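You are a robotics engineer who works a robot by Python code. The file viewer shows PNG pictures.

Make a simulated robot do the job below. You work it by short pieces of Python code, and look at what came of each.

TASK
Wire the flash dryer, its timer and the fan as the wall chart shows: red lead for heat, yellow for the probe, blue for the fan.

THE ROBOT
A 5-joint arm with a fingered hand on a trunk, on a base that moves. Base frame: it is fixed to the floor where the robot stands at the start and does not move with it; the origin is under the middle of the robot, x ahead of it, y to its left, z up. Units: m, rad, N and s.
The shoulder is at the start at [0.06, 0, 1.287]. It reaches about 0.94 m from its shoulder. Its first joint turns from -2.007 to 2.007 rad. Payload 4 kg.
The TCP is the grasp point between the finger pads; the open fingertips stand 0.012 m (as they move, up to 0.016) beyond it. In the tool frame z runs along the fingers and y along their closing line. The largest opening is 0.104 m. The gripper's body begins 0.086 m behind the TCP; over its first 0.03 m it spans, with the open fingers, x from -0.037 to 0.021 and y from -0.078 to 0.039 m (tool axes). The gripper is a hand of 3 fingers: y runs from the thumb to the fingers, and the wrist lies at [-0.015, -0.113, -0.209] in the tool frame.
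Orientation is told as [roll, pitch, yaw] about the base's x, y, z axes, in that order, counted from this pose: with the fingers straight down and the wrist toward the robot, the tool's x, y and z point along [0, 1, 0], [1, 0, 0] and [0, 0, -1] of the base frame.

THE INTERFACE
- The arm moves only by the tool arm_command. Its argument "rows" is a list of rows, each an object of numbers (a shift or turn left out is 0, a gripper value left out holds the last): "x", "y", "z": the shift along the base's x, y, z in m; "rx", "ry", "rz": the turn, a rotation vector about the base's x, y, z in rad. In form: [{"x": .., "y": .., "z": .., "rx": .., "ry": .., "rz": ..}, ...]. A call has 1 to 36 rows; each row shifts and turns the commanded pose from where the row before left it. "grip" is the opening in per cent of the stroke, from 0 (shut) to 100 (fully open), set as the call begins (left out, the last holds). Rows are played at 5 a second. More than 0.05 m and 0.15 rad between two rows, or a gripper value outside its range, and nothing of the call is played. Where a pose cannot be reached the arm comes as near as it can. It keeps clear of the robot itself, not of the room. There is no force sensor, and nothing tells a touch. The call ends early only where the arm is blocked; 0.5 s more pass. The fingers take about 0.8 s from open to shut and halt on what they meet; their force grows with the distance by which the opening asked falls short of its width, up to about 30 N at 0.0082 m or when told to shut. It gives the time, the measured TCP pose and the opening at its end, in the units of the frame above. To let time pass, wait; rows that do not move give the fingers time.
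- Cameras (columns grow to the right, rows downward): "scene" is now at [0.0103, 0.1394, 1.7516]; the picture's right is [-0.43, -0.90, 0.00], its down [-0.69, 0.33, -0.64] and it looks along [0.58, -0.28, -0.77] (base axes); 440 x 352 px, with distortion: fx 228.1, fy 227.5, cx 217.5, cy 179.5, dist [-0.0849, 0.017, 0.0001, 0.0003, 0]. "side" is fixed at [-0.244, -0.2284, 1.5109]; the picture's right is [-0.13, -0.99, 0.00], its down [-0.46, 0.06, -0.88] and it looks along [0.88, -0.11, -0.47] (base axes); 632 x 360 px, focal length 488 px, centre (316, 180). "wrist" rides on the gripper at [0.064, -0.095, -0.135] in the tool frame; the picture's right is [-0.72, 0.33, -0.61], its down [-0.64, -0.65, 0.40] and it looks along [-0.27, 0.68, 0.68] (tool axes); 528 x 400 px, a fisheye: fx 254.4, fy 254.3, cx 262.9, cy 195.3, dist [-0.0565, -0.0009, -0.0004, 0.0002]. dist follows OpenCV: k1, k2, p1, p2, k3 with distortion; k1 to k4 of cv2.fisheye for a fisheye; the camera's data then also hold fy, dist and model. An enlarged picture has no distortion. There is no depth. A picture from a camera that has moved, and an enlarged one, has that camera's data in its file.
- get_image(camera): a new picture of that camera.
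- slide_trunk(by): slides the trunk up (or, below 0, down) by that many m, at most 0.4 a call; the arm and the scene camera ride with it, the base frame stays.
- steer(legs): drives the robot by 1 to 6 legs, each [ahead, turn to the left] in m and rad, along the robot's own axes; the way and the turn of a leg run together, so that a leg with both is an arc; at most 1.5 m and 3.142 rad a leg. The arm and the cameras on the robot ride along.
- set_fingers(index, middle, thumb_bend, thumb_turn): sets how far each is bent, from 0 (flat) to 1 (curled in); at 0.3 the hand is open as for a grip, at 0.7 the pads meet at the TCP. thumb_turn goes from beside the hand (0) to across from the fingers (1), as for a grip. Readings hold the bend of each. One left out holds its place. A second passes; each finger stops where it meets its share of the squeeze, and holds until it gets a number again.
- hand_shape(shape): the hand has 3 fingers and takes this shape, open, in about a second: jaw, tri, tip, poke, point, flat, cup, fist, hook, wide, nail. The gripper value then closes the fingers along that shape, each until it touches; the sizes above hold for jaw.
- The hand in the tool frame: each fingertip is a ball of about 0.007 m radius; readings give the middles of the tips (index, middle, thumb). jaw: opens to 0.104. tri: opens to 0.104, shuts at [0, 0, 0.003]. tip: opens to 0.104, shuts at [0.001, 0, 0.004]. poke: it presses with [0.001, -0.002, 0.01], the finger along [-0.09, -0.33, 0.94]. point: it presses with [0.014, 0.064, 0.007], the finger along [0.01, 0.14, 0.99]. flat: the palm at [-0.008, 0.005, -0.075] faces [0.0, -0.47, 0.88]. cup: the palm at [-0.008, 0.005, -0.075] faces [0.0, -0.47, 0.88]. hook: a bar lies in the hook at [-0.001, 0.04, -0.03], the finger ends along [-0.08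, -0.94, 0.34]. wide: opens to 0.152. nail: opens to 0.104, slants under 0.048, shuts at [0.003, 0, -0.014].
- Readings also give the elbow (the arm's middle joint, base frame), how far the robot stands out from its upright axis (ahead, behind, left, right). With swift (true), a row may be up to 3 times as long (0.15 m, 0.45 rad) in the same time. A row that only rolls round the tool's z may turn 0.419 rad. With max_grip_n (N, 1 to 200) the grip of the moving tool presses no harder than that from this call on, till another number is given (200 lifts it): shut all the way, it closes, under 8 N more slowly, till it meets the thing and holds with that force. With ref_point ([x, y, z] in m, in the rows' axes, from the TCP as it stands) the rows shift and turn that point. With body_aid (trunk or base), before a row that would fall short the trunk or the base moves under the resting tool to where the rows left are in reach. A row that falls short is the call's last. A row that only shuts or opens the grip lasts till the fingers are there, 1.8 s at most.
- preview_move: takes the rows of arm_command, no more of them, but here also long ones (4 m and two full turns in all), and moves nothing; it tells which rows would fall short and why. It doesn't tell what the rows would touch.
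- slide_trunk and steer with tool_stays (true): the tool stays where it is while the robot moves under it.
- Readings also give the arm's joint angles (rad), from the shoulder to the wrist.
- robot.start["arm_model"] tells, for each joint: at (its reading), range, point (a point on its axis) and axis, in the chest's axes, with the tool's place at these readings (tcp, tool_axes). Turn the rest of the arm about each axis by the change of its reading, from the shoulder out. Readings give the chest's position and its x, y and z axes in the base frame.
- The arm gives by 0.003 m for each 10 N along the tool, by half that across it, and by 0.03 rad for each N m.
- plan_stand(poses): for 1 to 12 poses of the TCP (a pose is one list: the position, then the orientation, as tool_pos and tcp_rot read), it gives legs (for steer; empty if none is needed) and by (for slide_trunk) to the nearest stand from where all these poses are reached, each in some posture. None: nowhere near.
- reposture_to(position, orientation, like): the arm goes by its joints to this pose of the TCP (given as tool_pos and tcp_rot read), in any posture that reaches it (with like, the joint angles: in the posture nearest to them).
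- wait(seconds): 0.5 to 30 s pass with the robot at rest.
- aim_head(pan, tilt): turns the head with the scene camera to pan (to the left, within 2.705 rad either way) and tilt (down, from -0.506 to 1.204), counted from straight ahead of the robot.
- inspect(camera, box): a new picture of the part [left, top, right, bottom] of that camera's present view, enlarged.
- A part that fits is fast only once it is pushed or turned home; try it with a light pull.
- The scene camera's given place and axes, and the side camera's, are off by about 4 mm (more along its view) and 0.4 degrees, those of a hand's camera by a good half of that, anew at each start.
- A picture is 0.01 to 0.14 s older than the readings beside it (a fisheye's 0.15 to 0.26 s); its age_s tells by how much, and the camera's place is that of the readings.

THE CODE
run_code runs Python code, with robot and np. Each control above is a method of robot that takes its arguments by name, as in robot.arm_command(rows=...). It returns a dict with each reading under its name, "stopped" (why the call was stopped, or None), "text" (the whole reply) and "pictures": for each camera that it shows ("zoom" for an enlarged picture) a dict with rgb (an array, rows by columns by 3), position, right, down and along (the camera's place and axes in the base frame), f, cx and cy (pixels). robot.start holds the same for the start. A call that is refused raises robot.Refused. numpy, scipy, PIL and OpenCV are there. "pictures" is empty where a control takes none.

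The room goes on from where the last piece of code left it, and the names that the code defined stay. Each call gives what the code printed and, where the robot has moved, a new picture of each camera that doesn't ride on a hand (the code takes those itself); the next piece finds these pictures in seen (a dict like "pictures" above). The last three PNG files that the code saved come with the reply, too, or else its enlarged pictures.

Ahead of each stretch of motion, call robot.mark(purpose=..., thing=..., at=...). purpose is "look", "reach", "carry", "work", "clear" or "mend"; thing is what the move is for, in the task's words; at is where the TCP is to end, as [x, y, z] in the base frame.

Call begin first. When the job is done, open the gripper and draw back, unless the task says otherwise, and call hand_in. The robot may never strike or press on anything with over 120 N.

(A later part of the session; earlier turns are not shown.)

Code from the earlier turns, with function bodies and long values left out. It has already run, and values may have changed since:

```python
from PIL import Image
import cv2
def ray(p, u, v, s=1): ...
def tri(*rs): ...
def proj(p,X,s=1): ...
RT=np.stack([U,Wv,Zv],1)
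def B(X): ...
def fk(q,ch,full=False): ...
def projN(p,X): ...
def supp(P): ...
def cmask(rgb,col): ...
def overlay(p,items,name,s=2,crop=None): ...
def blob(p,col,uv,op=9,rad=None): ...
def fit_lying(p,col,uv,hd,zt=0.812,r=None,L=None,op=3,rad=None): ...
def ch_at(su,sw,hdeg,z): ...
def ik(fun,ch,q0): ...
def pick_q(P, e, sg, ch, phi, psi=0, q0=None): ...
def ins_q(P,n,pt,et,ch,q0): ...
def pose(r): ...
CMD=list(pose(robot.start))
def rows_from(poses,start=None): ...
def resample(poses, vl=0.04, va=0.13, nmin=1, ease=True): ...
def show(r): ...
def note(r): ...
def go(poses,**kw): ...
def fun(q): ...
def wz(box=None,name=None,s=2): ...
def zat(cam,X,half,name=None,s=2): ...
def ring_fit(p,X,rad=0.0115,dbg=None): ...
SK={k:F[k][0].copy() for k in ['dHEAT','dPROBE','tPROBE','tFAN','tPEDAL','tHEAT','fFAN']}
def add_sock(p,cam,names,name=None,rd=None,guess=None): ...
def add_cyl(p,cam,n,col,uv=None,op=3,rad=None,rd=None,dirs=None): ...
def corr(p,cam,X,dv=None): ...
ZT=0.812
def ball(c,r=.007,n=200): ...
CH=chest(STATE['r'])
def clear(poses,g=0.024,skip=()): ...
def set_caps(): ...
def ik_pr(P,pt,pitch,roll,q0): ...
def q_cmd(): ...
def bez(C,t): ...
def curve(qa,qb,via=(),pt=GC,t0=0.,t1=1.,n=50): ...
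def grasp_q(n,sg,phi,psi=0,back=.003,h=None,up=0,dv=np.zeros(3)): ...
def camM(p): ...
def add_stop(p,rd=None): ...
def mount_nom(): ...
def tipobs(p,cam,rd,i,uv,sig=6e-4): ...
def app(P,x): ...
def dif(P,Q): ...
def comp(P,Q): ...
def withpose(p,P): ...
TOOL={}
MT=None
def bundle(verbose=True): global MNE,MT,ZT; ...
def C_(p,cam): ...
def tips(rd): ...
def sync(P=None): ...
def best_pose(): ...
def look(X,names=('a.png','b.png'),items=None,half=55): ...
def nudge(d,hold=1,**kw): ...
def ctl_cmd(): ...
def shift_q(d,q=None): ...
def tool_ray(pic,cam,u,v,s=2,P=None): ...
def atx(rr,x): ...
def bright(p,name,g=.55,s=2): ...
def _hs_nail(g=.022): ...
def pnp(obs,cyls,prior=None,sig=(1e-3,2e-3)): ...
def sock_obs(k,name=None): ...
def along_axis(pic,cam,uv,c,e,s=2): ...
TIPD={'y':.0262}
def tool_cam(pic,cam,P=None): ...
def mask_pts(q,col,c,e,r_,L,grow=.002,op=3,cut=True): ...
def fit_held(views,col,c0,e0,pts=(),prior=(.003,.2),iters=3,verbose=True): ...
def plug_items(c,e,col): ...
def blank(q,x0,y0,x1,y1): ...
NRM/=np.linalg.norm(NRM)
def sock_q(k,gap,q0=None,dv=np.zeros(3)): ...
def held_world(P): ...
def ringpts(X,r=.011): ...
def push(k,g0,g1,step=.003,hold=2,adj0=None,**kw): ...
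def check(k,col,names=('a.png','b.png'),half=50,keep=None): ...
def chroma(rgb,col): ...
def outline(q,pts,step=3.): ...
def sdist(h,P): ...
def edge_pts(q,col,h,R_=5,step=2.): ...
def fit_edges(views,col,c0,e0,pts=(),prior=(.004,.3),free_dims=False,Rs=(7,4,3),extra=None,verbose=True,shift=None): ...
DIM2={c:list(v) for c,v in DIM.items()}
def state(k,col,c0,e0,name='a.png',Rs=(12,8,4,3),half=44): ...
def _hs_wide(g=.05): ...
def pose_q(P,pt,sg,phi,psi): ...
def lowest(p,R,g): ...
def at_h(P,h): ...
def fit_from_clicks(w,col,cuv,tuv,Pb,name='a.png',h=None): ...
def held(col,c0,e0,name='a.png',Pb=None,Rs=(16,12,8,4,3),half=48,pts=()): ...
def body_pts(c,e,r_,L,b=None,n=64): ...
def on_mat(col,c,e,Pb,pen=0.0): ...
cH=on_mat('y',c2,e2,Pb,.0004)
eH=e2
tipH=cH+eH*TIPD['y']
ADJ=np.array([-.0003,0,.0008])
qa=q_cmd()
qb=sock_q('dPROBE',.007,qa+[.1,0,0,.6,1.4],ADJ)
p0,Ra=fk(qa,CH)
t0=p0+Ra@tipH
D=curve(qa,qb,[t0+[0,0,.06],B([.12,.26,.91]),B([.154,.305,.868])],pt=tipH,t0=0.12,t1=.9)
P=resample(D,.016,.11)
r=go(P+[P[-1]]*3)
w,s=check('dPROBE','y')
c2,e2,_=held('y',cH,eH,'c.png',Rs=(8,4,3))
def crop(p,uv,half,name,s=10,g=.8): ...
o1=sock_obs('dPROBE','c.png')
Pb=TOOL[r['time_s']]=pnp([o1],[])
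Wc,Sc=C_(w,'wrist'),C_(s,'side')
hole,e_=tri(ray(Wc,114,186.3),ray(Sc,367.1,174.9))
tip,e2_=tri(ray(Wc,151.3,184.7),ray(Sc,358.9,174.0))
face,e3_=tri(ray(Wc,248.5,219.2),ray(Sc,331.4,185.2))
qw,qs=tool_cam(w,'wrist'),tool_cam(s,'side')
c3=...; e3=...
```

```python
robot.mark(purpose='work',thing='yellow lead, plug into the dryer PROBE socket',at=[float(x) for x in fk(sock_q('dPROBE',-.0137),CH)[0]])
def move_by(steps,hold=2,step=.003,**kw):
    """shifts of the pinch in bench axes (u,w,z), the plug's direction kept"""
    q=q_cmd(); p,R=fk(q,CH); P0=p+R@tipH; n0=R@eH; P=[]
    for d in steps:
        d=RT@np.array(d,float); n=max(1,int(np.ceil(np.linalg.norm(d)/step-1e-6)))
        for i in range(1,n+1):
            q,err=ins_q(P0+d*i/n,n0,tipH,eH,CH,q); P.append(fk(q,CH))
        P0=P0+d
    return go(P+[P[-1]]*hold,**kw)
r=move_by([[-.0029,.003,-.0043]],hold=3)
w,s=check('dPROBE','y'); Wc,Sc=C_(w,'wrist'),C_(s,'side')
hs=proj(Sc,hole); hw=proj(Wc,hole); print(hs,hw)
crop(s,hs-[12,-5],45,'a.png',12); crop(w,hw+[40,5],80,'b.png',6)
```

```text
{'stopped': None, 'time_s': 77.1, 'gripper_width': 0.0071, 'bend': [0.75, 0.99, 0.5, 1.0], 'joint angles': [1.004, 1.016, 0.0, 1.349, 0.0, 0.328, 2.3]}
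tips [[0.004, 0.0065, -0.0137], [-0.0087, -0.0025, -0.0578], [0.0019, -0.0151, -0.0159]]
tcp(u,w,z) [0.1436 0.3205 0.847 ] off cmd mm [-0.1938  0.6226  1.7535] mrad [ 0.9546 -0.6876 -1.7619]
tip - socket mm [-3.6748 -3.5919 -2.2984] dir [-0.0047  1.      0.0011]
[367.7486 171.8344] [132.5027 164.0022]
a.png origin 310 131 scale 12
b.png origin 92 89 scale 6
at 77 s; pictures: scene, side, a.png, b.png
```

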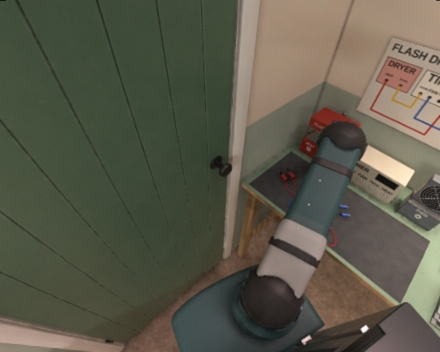

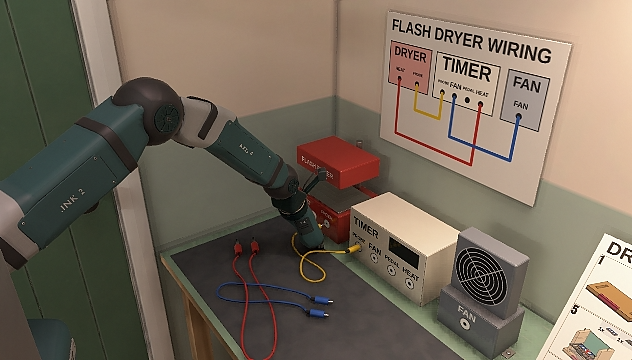

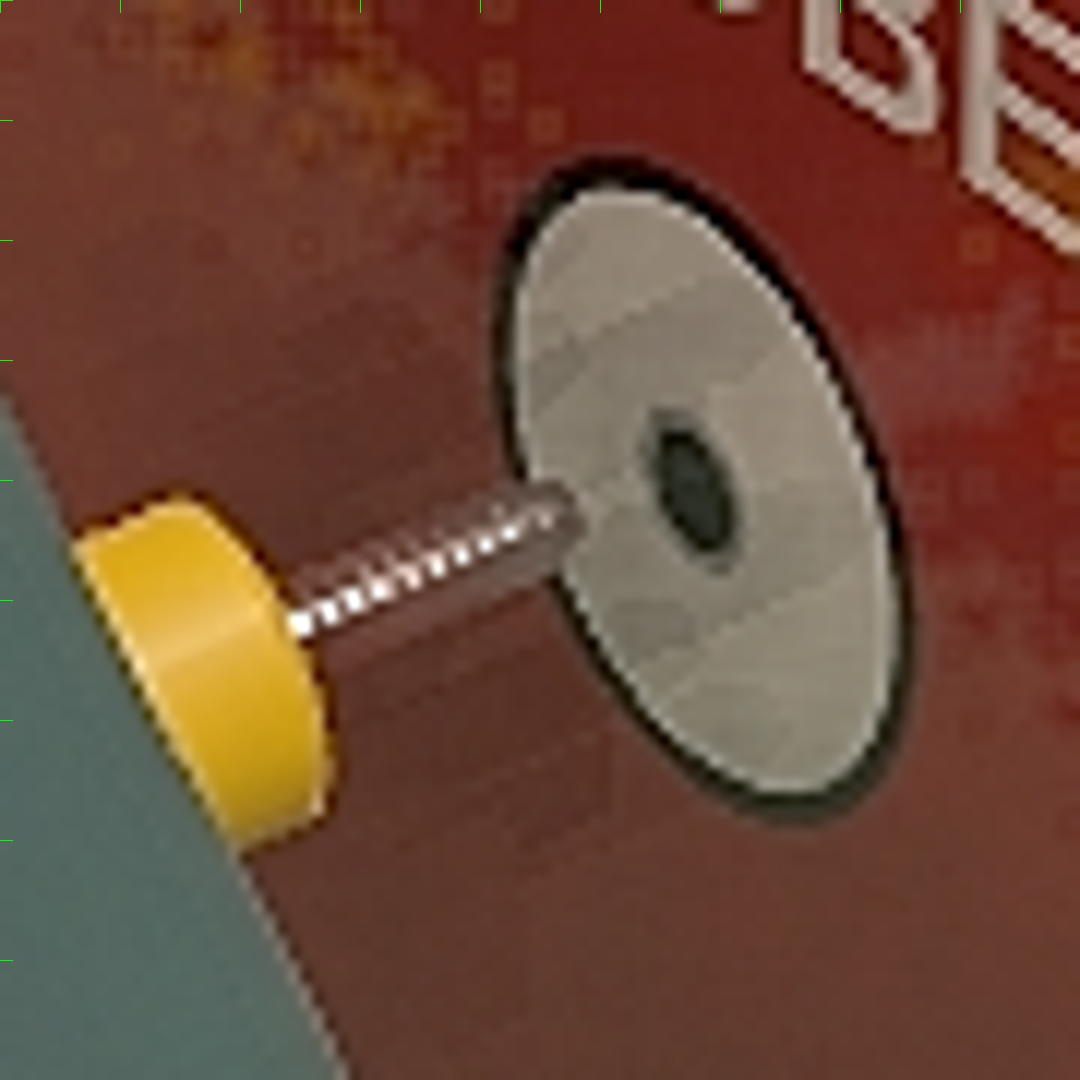

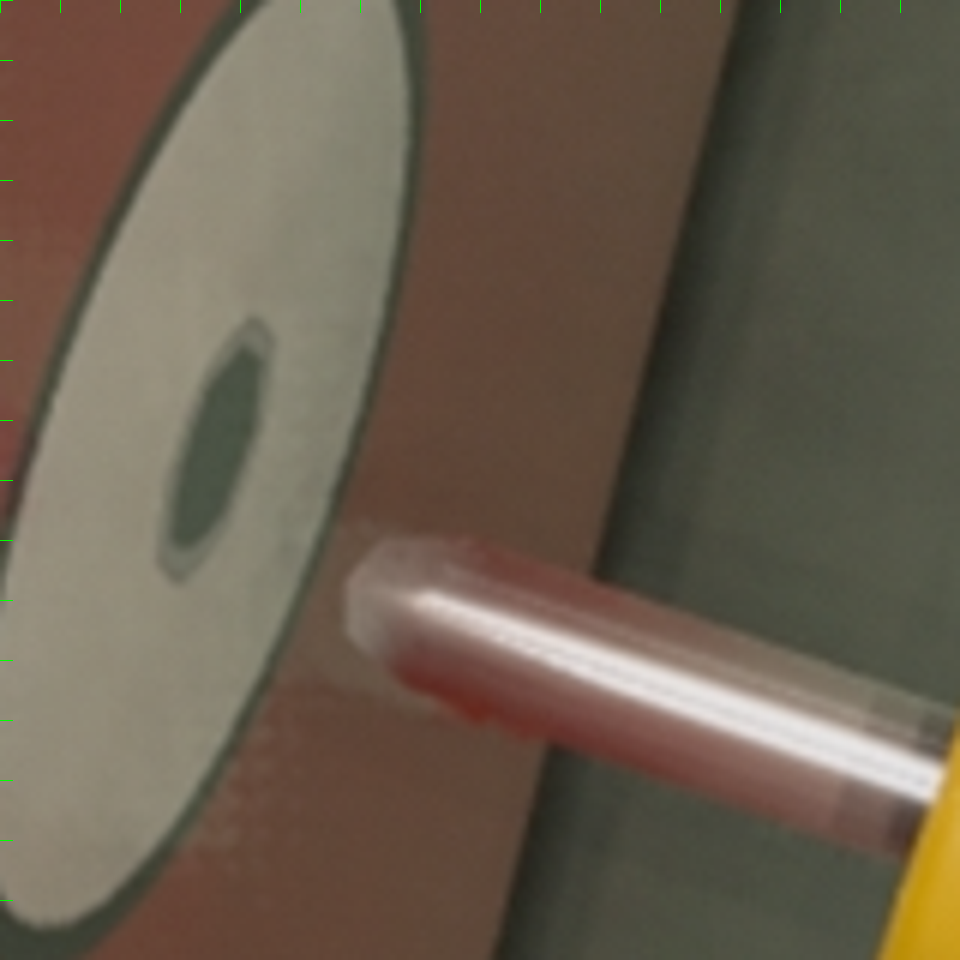

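```python
def rel(w,s,hw,tw,hs,ts):
    Wc,Sc=C_(w,'wrist'),C_(s,'side')
    h,e1=tri(ray(Wc,*hw),ray(Sc,*hs)); t,e2=tri(ray(Wc,*tw),ray(Sc,*ts)); d=RT.T@(t-h); print('tip-hole mm',(d*1e3).round(2),'ray gaps',(e1[0]*1e3).round(2),(e2[0]*1e3).round(2)); return d
d=rel(w,s,(128,163.8),(151.2,189.0),(367.7,171.8),(357.9,174.3))
```

```text
tip-hole mm [-2.57 -3.34 -1.33] ray gaps 0.22 0.02
at 77 s; pictures: none, as the robot has not moved
```

```python
o1=sock_obs('dPROBE'); Pb=TOOL[r['time_s']]=pnp([o1],[]); print('off',RT.T@(Pb[0]-CMD[0])*1e3)
qw,qs=tool_cam(w,'wrist'),tool_cam(s,'side')
print('before: tip px',proj(qw,c3+e3*TIPD['y']),'now',(151.2,189.0))
c4,e4=fit_edges([qw,qs],'y',c3,e3,pts=[(qw,TIPD['y'],(151.2,189.0)),(qs,TIPD['y'],(357.9,174.3))],Rs=(8,6,4,3),shift=[1e-6,3e-4])
print('dir',RT.T@(Pb[1]@e4-NRM))
_=overlay(qw,[body_pts(c3,e3,*DIM2['y'])]+plug_items(c3,e3,'y')[1:],'a.png')
```

```text
dPROBE r 10.9 res 0.056 shift [0.4 0.  1.9]
off [-0.4399 -0.0796  0.987 ]
before: tip px [152.6449 178.3676] now (151.2, 189.0)
c [ 0.0049 -0.0051 -0.0133] e [ 0.8812 -0.0705  0.4676] phi 28.0 theta -4.0 tip [ 0.0292 -0.007  -0.0005] sd [0.08 0.14 0.18] [0.5 0.4] n [242, 25] med [np.float64(0.32), np.float64(0.31)] shift [-0.   0.   0.2  1.5] 
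dir [ 0.0648 -0.0054  0.0851]
at 77 s; pictures: a.png
```

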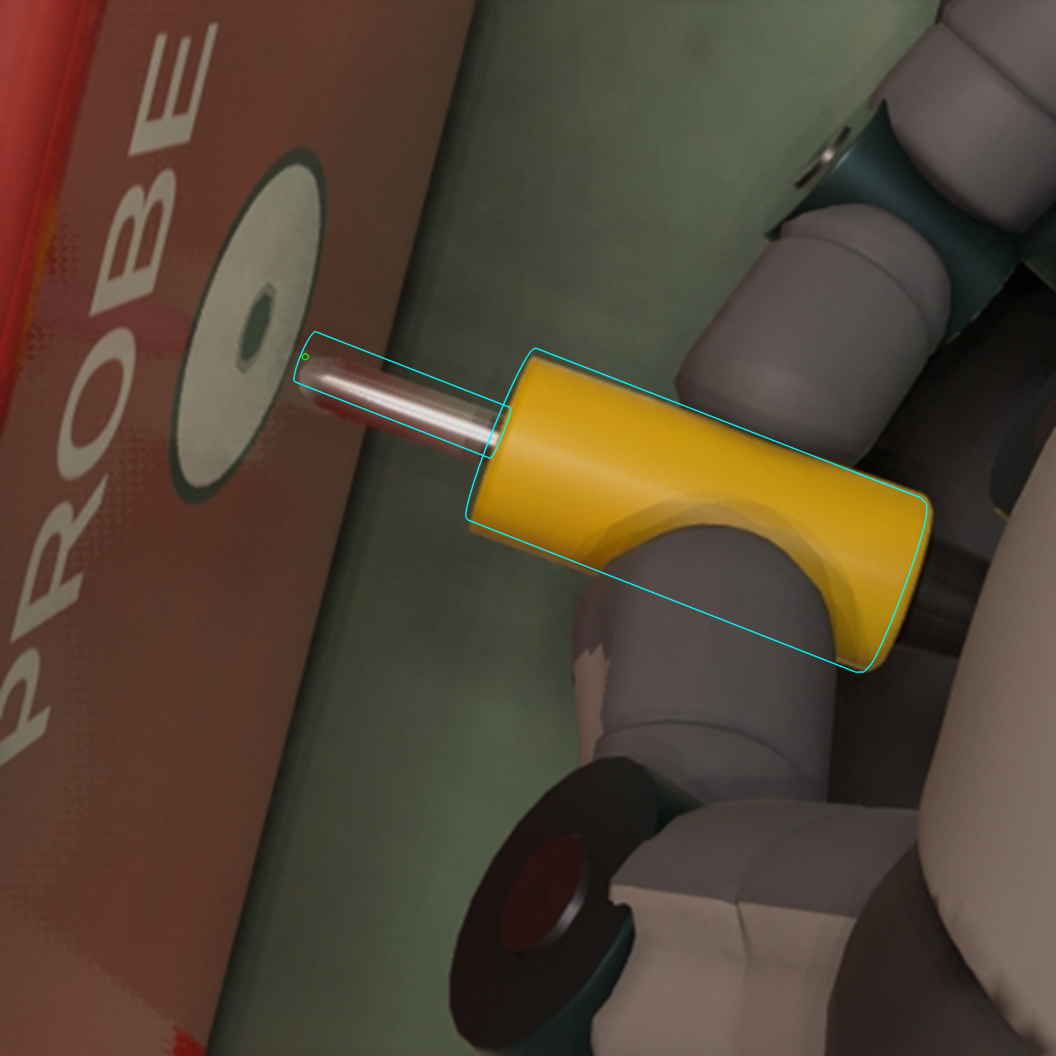

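```python
r=move_by([[.0021,.0015,.0011]],hold=4,grip=0,max_grip_n=10)
def two(k,col,ds=(12,-5),dw=(40,5)):
    w,s=check(k,col); Wc,Sc=C_(w,'wrist'),C_(s,'side'); H=SK[k]-NRM*.0004
    hs=proj(Sc,H); hw=proj(Wc,H); print('hole side',hs,'wrist',hw)
    crop(s,hs-ds,45,'a.png',12); crop(w,hw+dw,80,'b.png',6); return w,s
w,s=two('dPROBE','y')
```

```text
{'stopped': None, 'time_s': 78.4, 'gripper_width': 0.0045, 'bend': [0.75, 1.0, 0.5, 1.0], 'joint angles': [1.007, 1.016, 0.0, 1.346, 0.0, 0.332, 2.297]}
tips [[0.0052, 0.0071, -0.0131], [-0.0087, -0.0025, -0.0578], [0.0017, -0.0142, -0.0156]]
tcp(u,w,z) [0.1466 0.321  0.8469] off cmd mm [ 0.6512 -0.4285  0.5669] mrad [ 0.8118 -0.8737 -2.7602]
tip - socket mm [-0.3316 -2.75   -1.8025] dir [-0.0038  1.      0.0012]
hole side [361.7227 172.206 ] wrist [134.2895 188.8886]
a.png origin 304 132 scale 12
b.png origin 94 113 scale 6
at 78 s; pictures: scene, side, a.png, b.png
```

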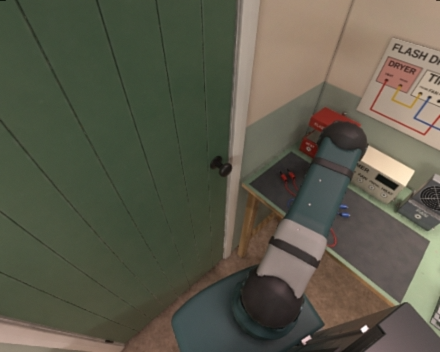

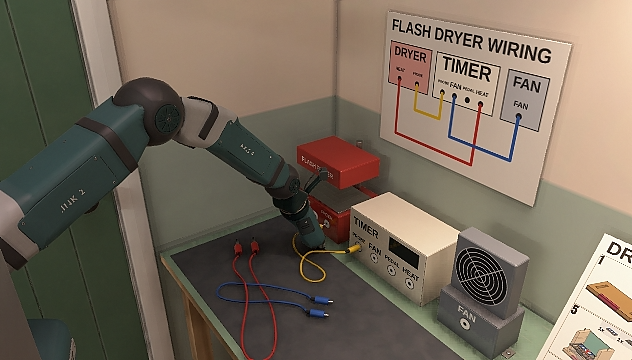

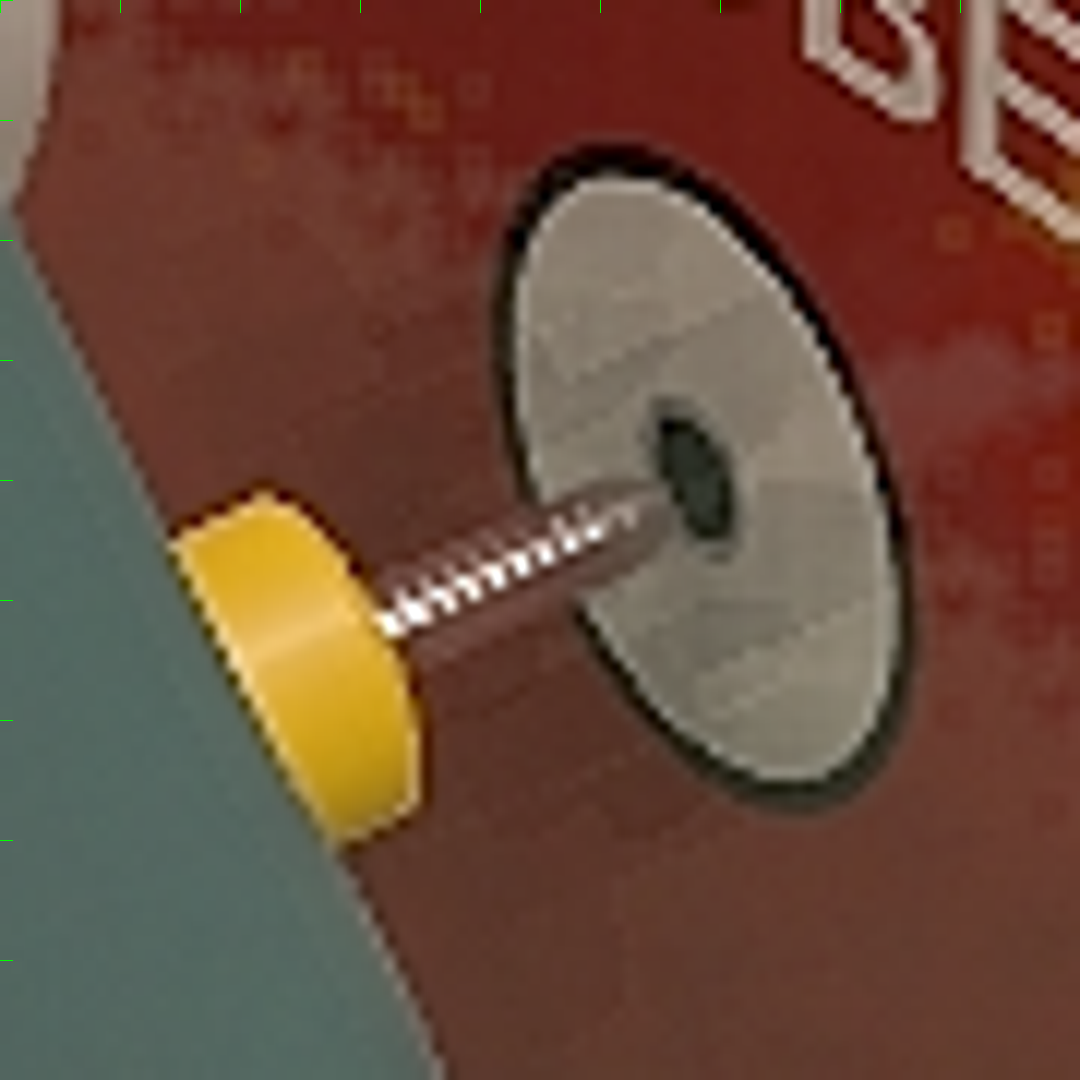

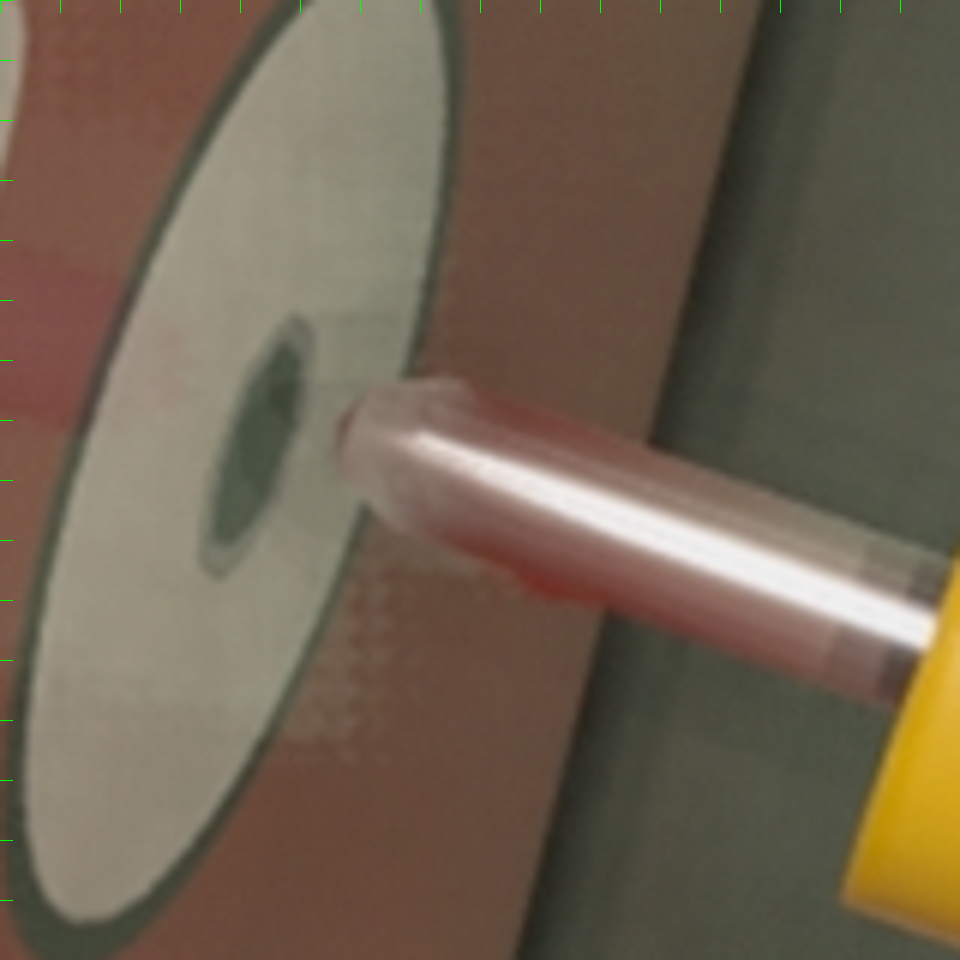

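```python
d=rel(w,s,(136.8,187.3),(151.8,185.8),(361.8,171.8),(359.25,174.7))
if np.hypot(d[0],d[2])<.0016:
    r=move_by([[-d[0]*.7,.0015,-d[2]*.7],[0,-d[1]+.0015,0]],step=.002)
    w,s=two('dPROBE','y')
```

```text
tip-hole mm [ 0.69 -1.81 -0.37] ray gaps 0.05 0.05
{'stopped': None, 'time_s': 79.5, 'gripper_width': 0.0049, 'bend': [0.75, 0.99, 0.5, 1.0], 'joint angles': [1.009, 1.028, 0.0, 1.321, 0.0, 0.346, 2.295]}
tips [[0.0052, 0.0071, -0.0131], [-0.0087, -0.0025, -0.0578], [0.0017, -0.0142, -0.0156]]
tcp(u,w,z) [0.1467 0.326  0.8475] off cmd mm [ 1.2343 -0.1855  0.9157] mrad [ 0.809  -0.2347 -2.7599]
tip - socket mm [-0.8136  1.8738 -1.7025] dir [-0.003   1.      0.0007]
hole side [355.3754 175.2554] wrist [167.6042 200.5464]
a.png origin 298 135 scale 12
b.png origin 127 125 scale 6
at 80 s; pictures: scene, side, a.png, b.png
```

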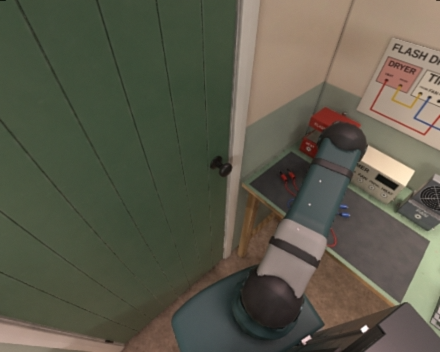

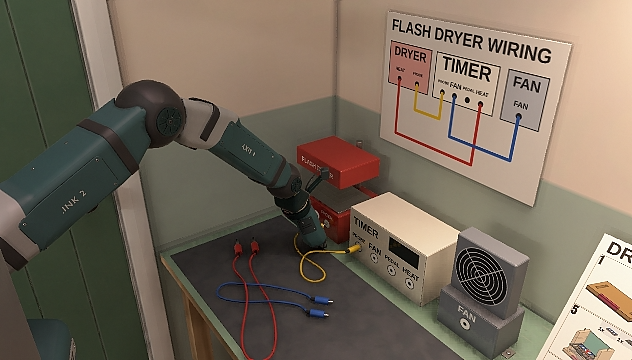

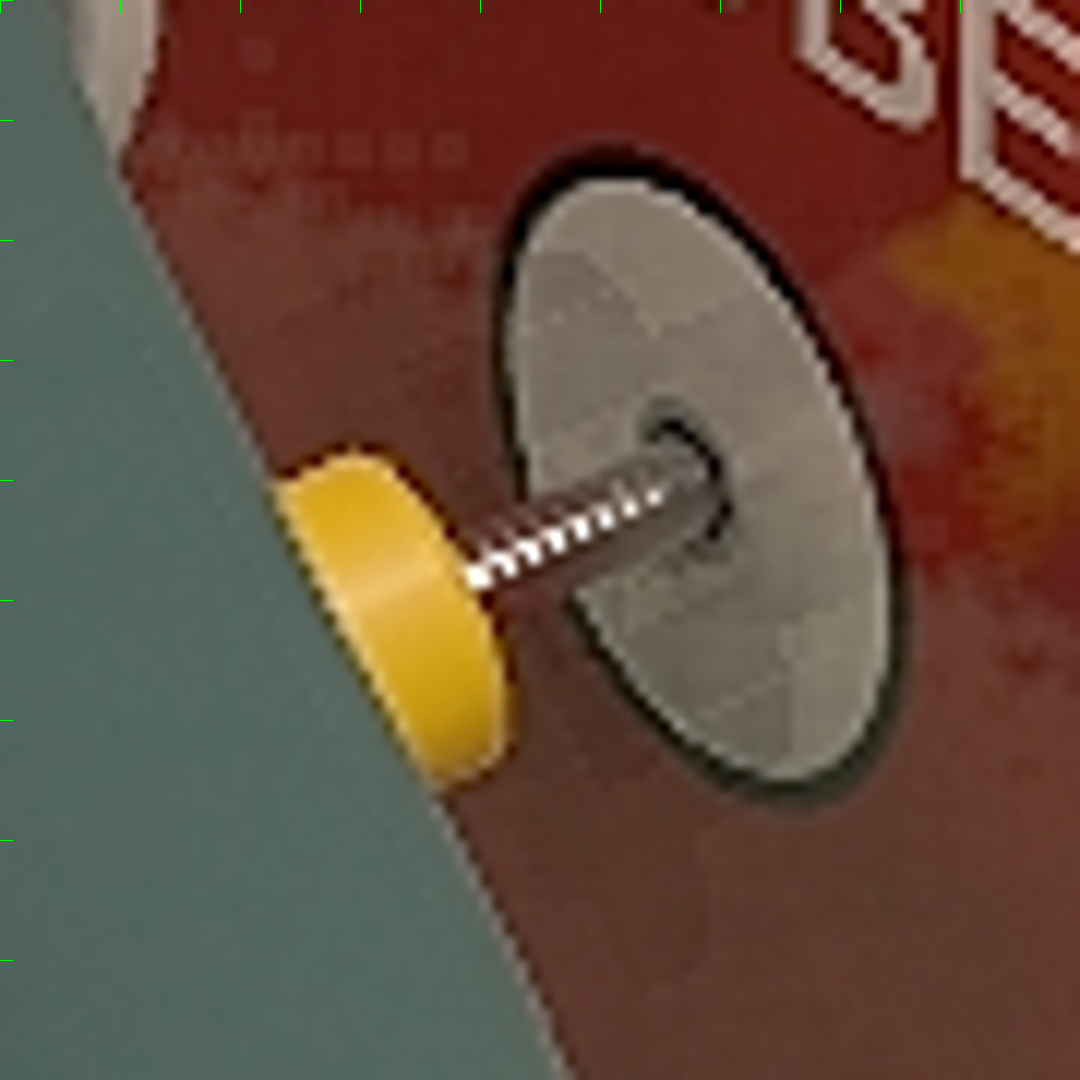

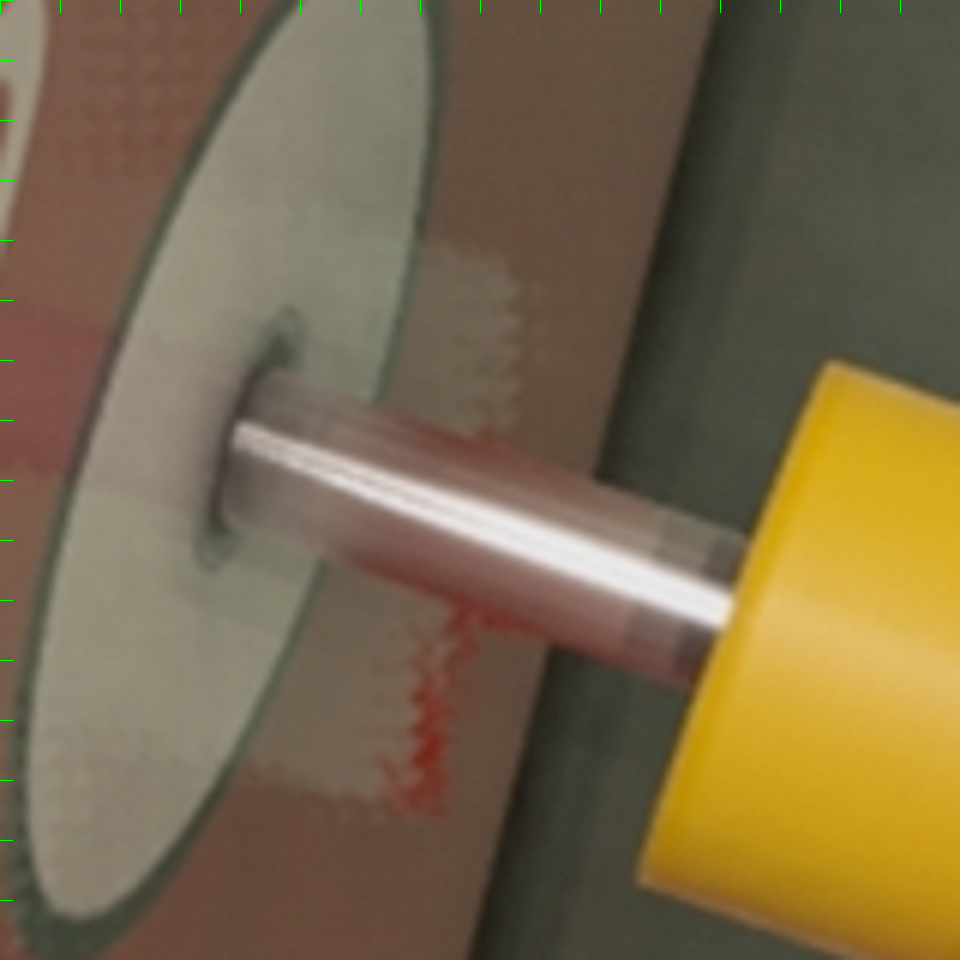

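```python
d=rel(w,s,(168.7,198.3),(249.2,228.3),(355.25,174.8),(333.1,185.6)); print('tilt (rear offset per length)',d[0]/-d[1],d[2]/-d[1])
o1=sock_obs('dPROBE'); Pb=TOOL[r['time_s']]=pnp([o1],[])
qw,qs=tool_cam(w,'wrist'),tool_cam(s,'side')
c4,e4=fit_edges([qw,qs],'y',c4,e4,pts=[(qw,.0138-d[1],(168.7,198.3)),(qs,.0138-d[1],(355.25,174.8))],Rs=(8,6,4,3),shift=[1e-6,4e-4])
print('dir',RT.T@(Pb[1]@e4-NRM))
```

```text
tip-hole mm [ -0.99 -10.89  -1.71] ray gaps 0.09 0.09
tilt (rear offset per length) -0.09056432061603492 -0.15702660704931257
dPROBE r 11.11 res 0.058 shift [ 0.2  0.  -0.7]
c [ 0.0048 -0.005  -0.0126] e [ 0.8998 -0.0917  0.4265] phi 25.4 theta -5.3 tip [ 0.0295 -0.0075 -0.0009] sd [0.09 0.13 0.16] [0.5 0.4] n [241, 24] med [np.float64(0.36), np.float64(0.62)] shift [-0.   0.  -0.   2.1] 
dir [ 0.0871 -0.0118  0.1296]
at 80 s; pictures: 333_zoom.png
```

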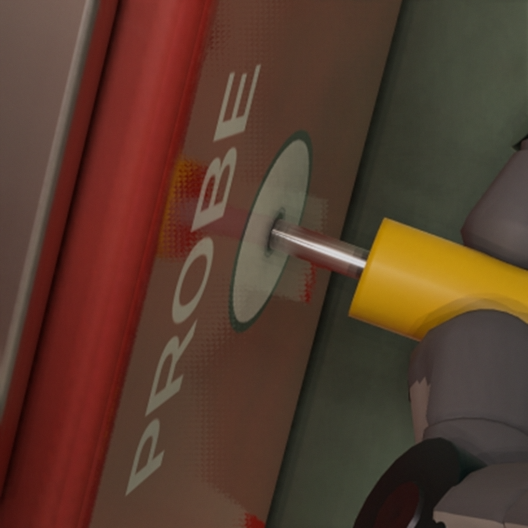

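```python
r=move_by([[.0023,.0003,.0036]],hold=1,step=.0022)
r=go([tuple(CMD)]*6,grip=0,max_grip_n=30)
w,s=two('dPROBE','y')
```

```text
{'stopped': None, 'time_s': 80.6, 'gripper_width': 0.0037, 'bend': [0.75, 1.0, 0.5, 1.0], 'joint angles': [1.012, 1.021, 0.0, 1.323, 0.0, 0.349, 2.293]}
tips [[0.0052, 0.0071, -0.0131], [-0.0091, -0.0023, -0.058], [0.0017, -0.0142, -0.0156]]
tcp(u,w,z) [0.1481 0.3264 0.8508] off cmd mm [ 0.3569 -0.1257  0.6282] mrad [ 0.8016  1.452  -2.7592]
{'stopped': None, 'time_s': 81.9, 'gripper_width': 0.0019, 'bend': [0.75, 1.0, 0.5, 1.0], 'joint angles': [1.012, 1.021, 0.0, 1.323, 0.0, 0.349, 2.292]}
tips [[0.0032, 0.0073, -0.0115], [-0.0083, -0.0017, -0.0594], [0.0014, -0.0142, -0.0147]]
tcp(u,w,z) [0.1479 0.3267 0.8508] off cmd mm [0.1873 0.1925 0.6282] mrad [ 2.7075  1.324  -4.0719]
tip - socket mm [0.8806 2.7316 1.6575] dir [-0.003   1.      0.0023]
hole side [349.4754 181.1554] wrist [178.9176 204.7171]
a.png origin 292 141 scale 12
b.png origin 138 129 scale 6
at 82 s; pictures: scene, side, a.png, b.png
```

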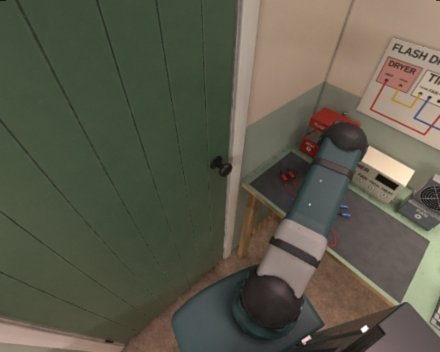

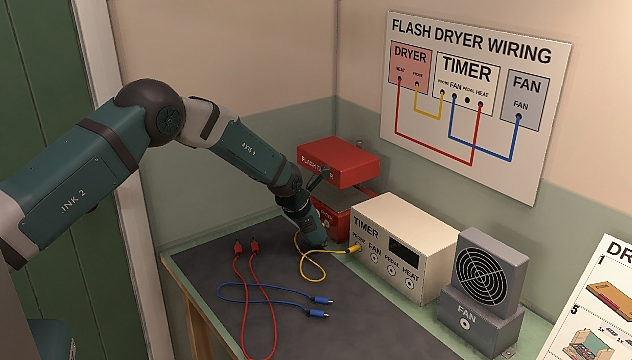

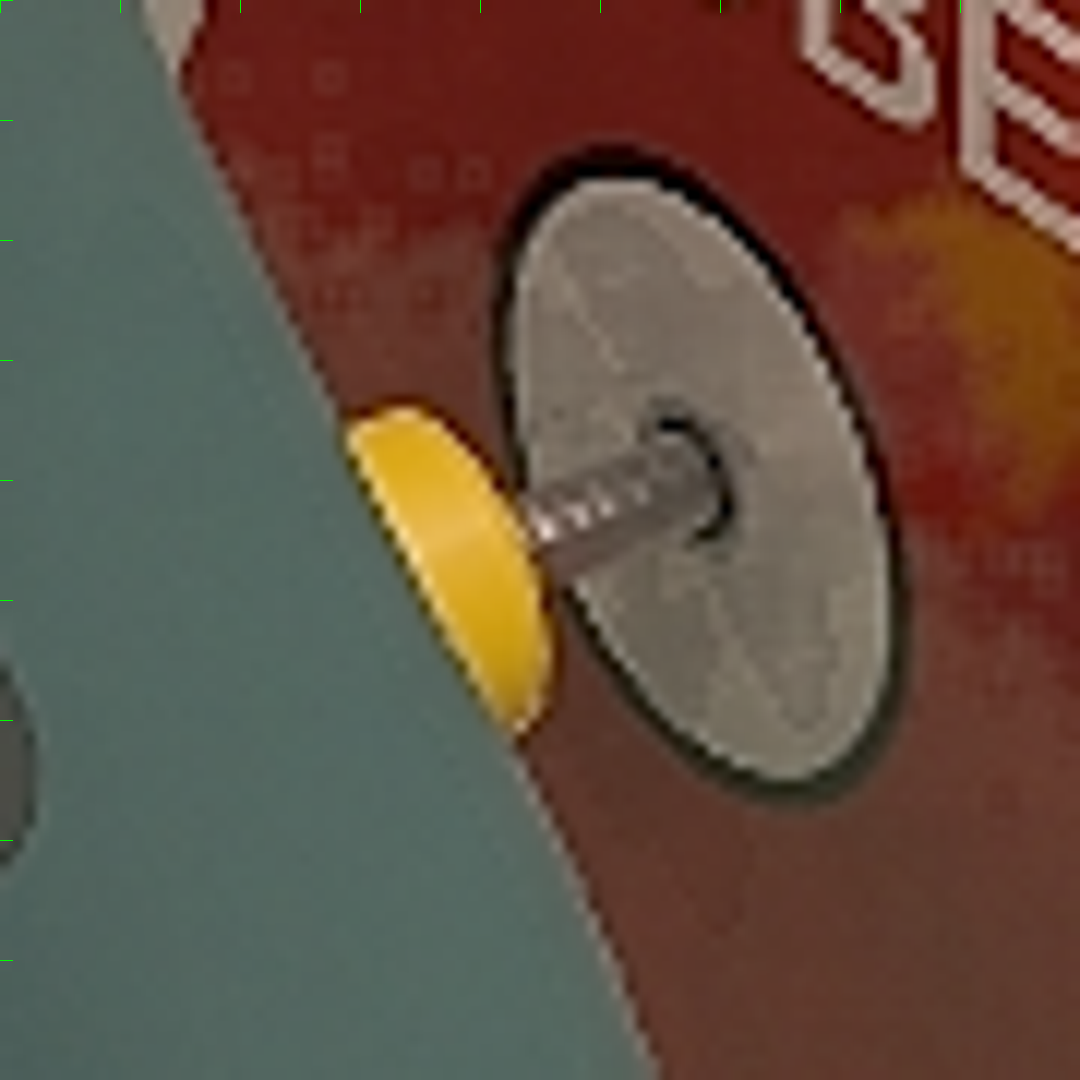

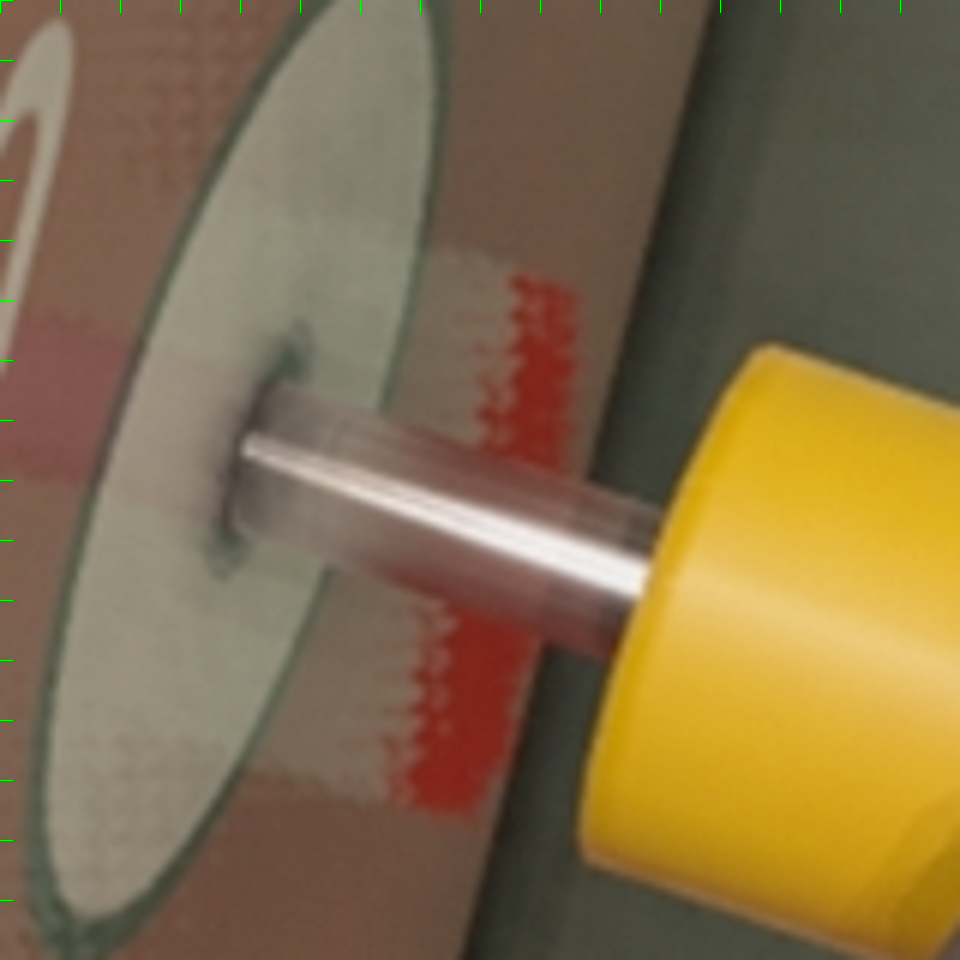

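```python
two('dPROBE','y')
```

```text
tip - socket mm [0.8806 2.7316 1.6575] dir [-0.003   1.      0.0023]
hole side [349.4754 181.1554] wrist [178.9176 204.7171]
a.png origin 292 141 scale 12
b.png origin 138 129 scale 6
at 82 s; pictures: a.png, b.png
```

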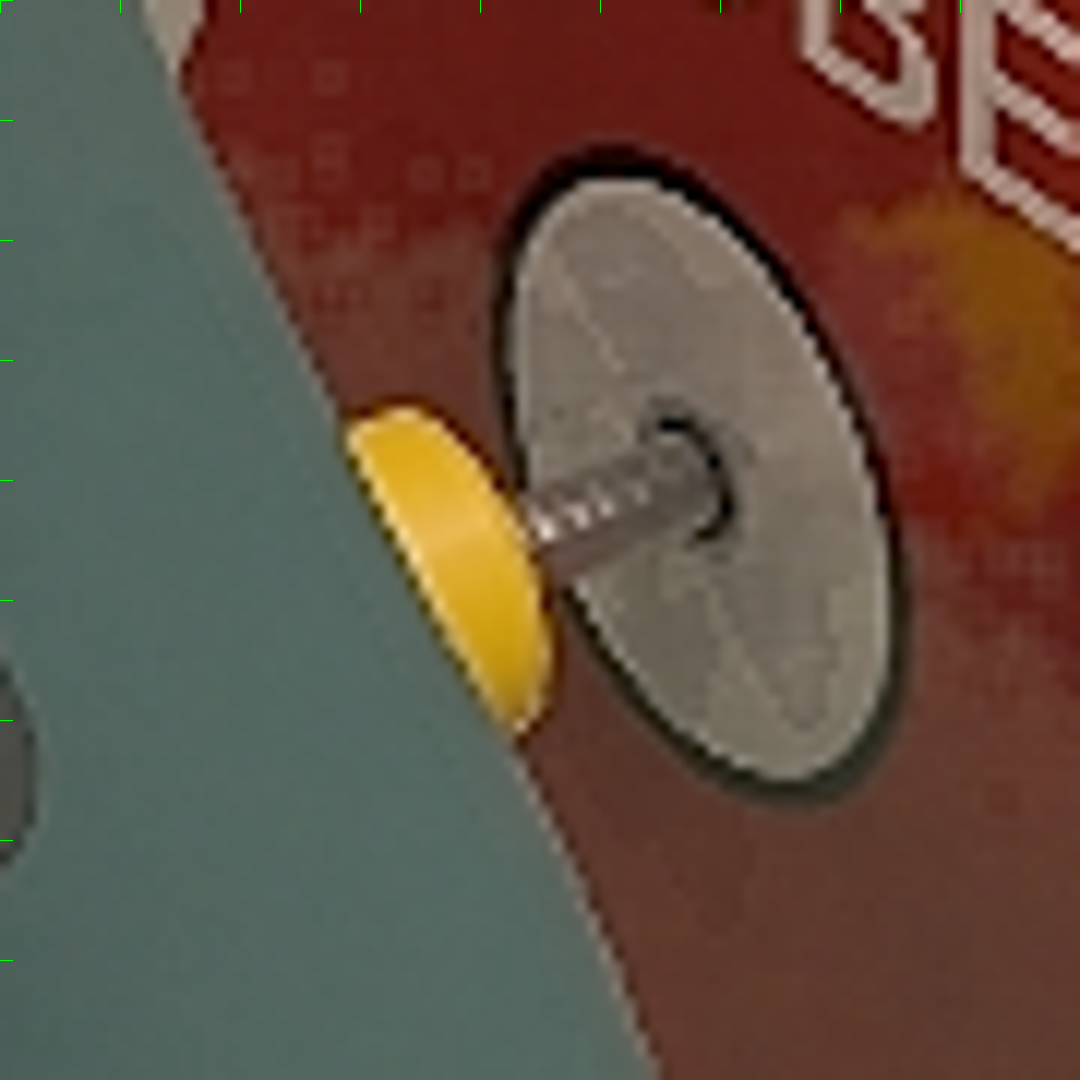

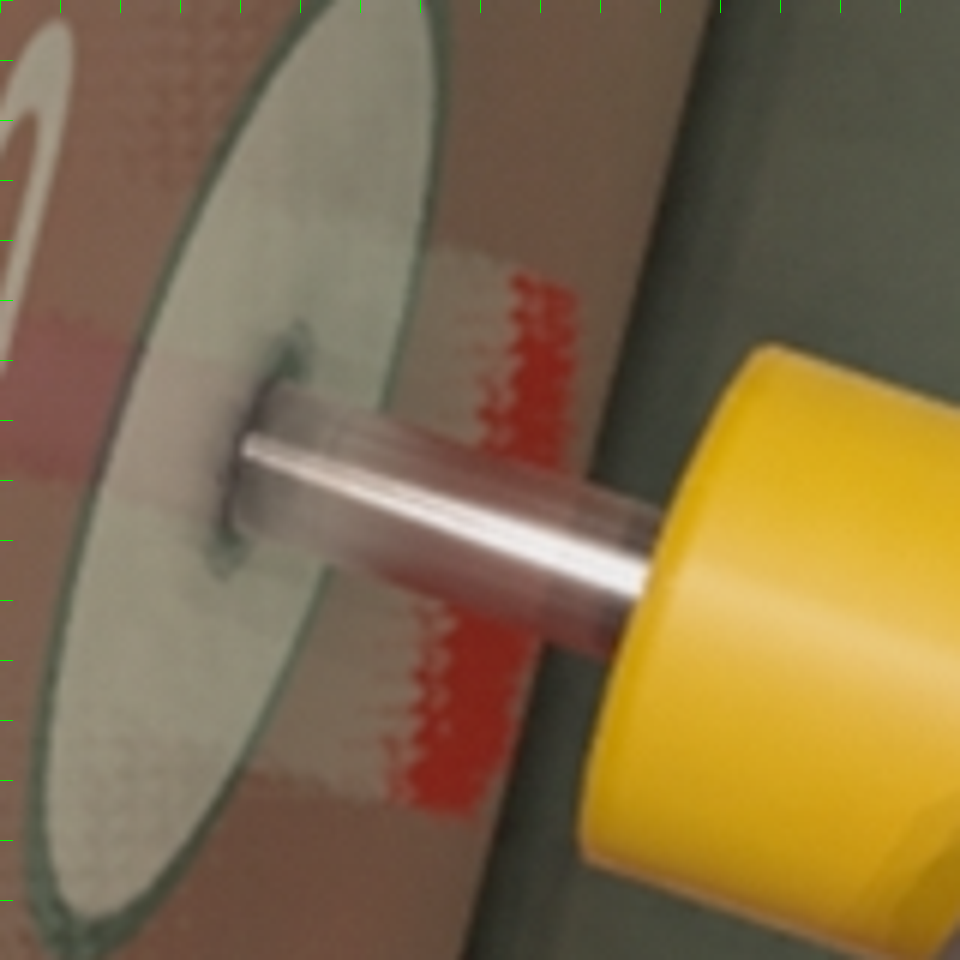

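```python
p,R=fk(q_cmd(),CH)
robot.mark(purpose='work',thing='yellow lead into dryer PROBE',at=list(map(float,p+NRM*.015)))
r=move_by([[0,.009,0]],hold=2,step=.0015)
w,s=two('dPROBE','y')
print('arm off',(RT.T@(best_pose()[0]-CMD[0])*1e3).round(1))
```

```text
{'stopped': None, 'time_s': 83.6, 'gripper_width': 0.0008, 'bend': [0.75, 1.0, 0.5, 1.0], 'joint angles': [1.016, 1.04, 0.0, 1.286, 0.0, 0.368, 2.288]}
tips [[0.0042, 0.0063, -0.0121], [-0.0089, -0.0017, -0.0593], [0.0017, -0.0129, -0.0145]]
tcp(u,w,z) [0.1487 0.3317 0.8489] off cmd mm [ 0.9419 -3.7748 -1.2587] mrad [0.6562 1.2388 2.2421]
tip - socket mm [1.8051 7.9242 0.4064] dir [-0.0062  1.      0.0003]
hole side [337.6754 181.1554] wrist [210.6612 224.7347]
a.png origin 280 141 scale 12
b.png origin 170 149 scale 6
arm off [ 1.1 -3.7 -1.1]
at 84 s; pictures: scene, side, a.png, b.png
```

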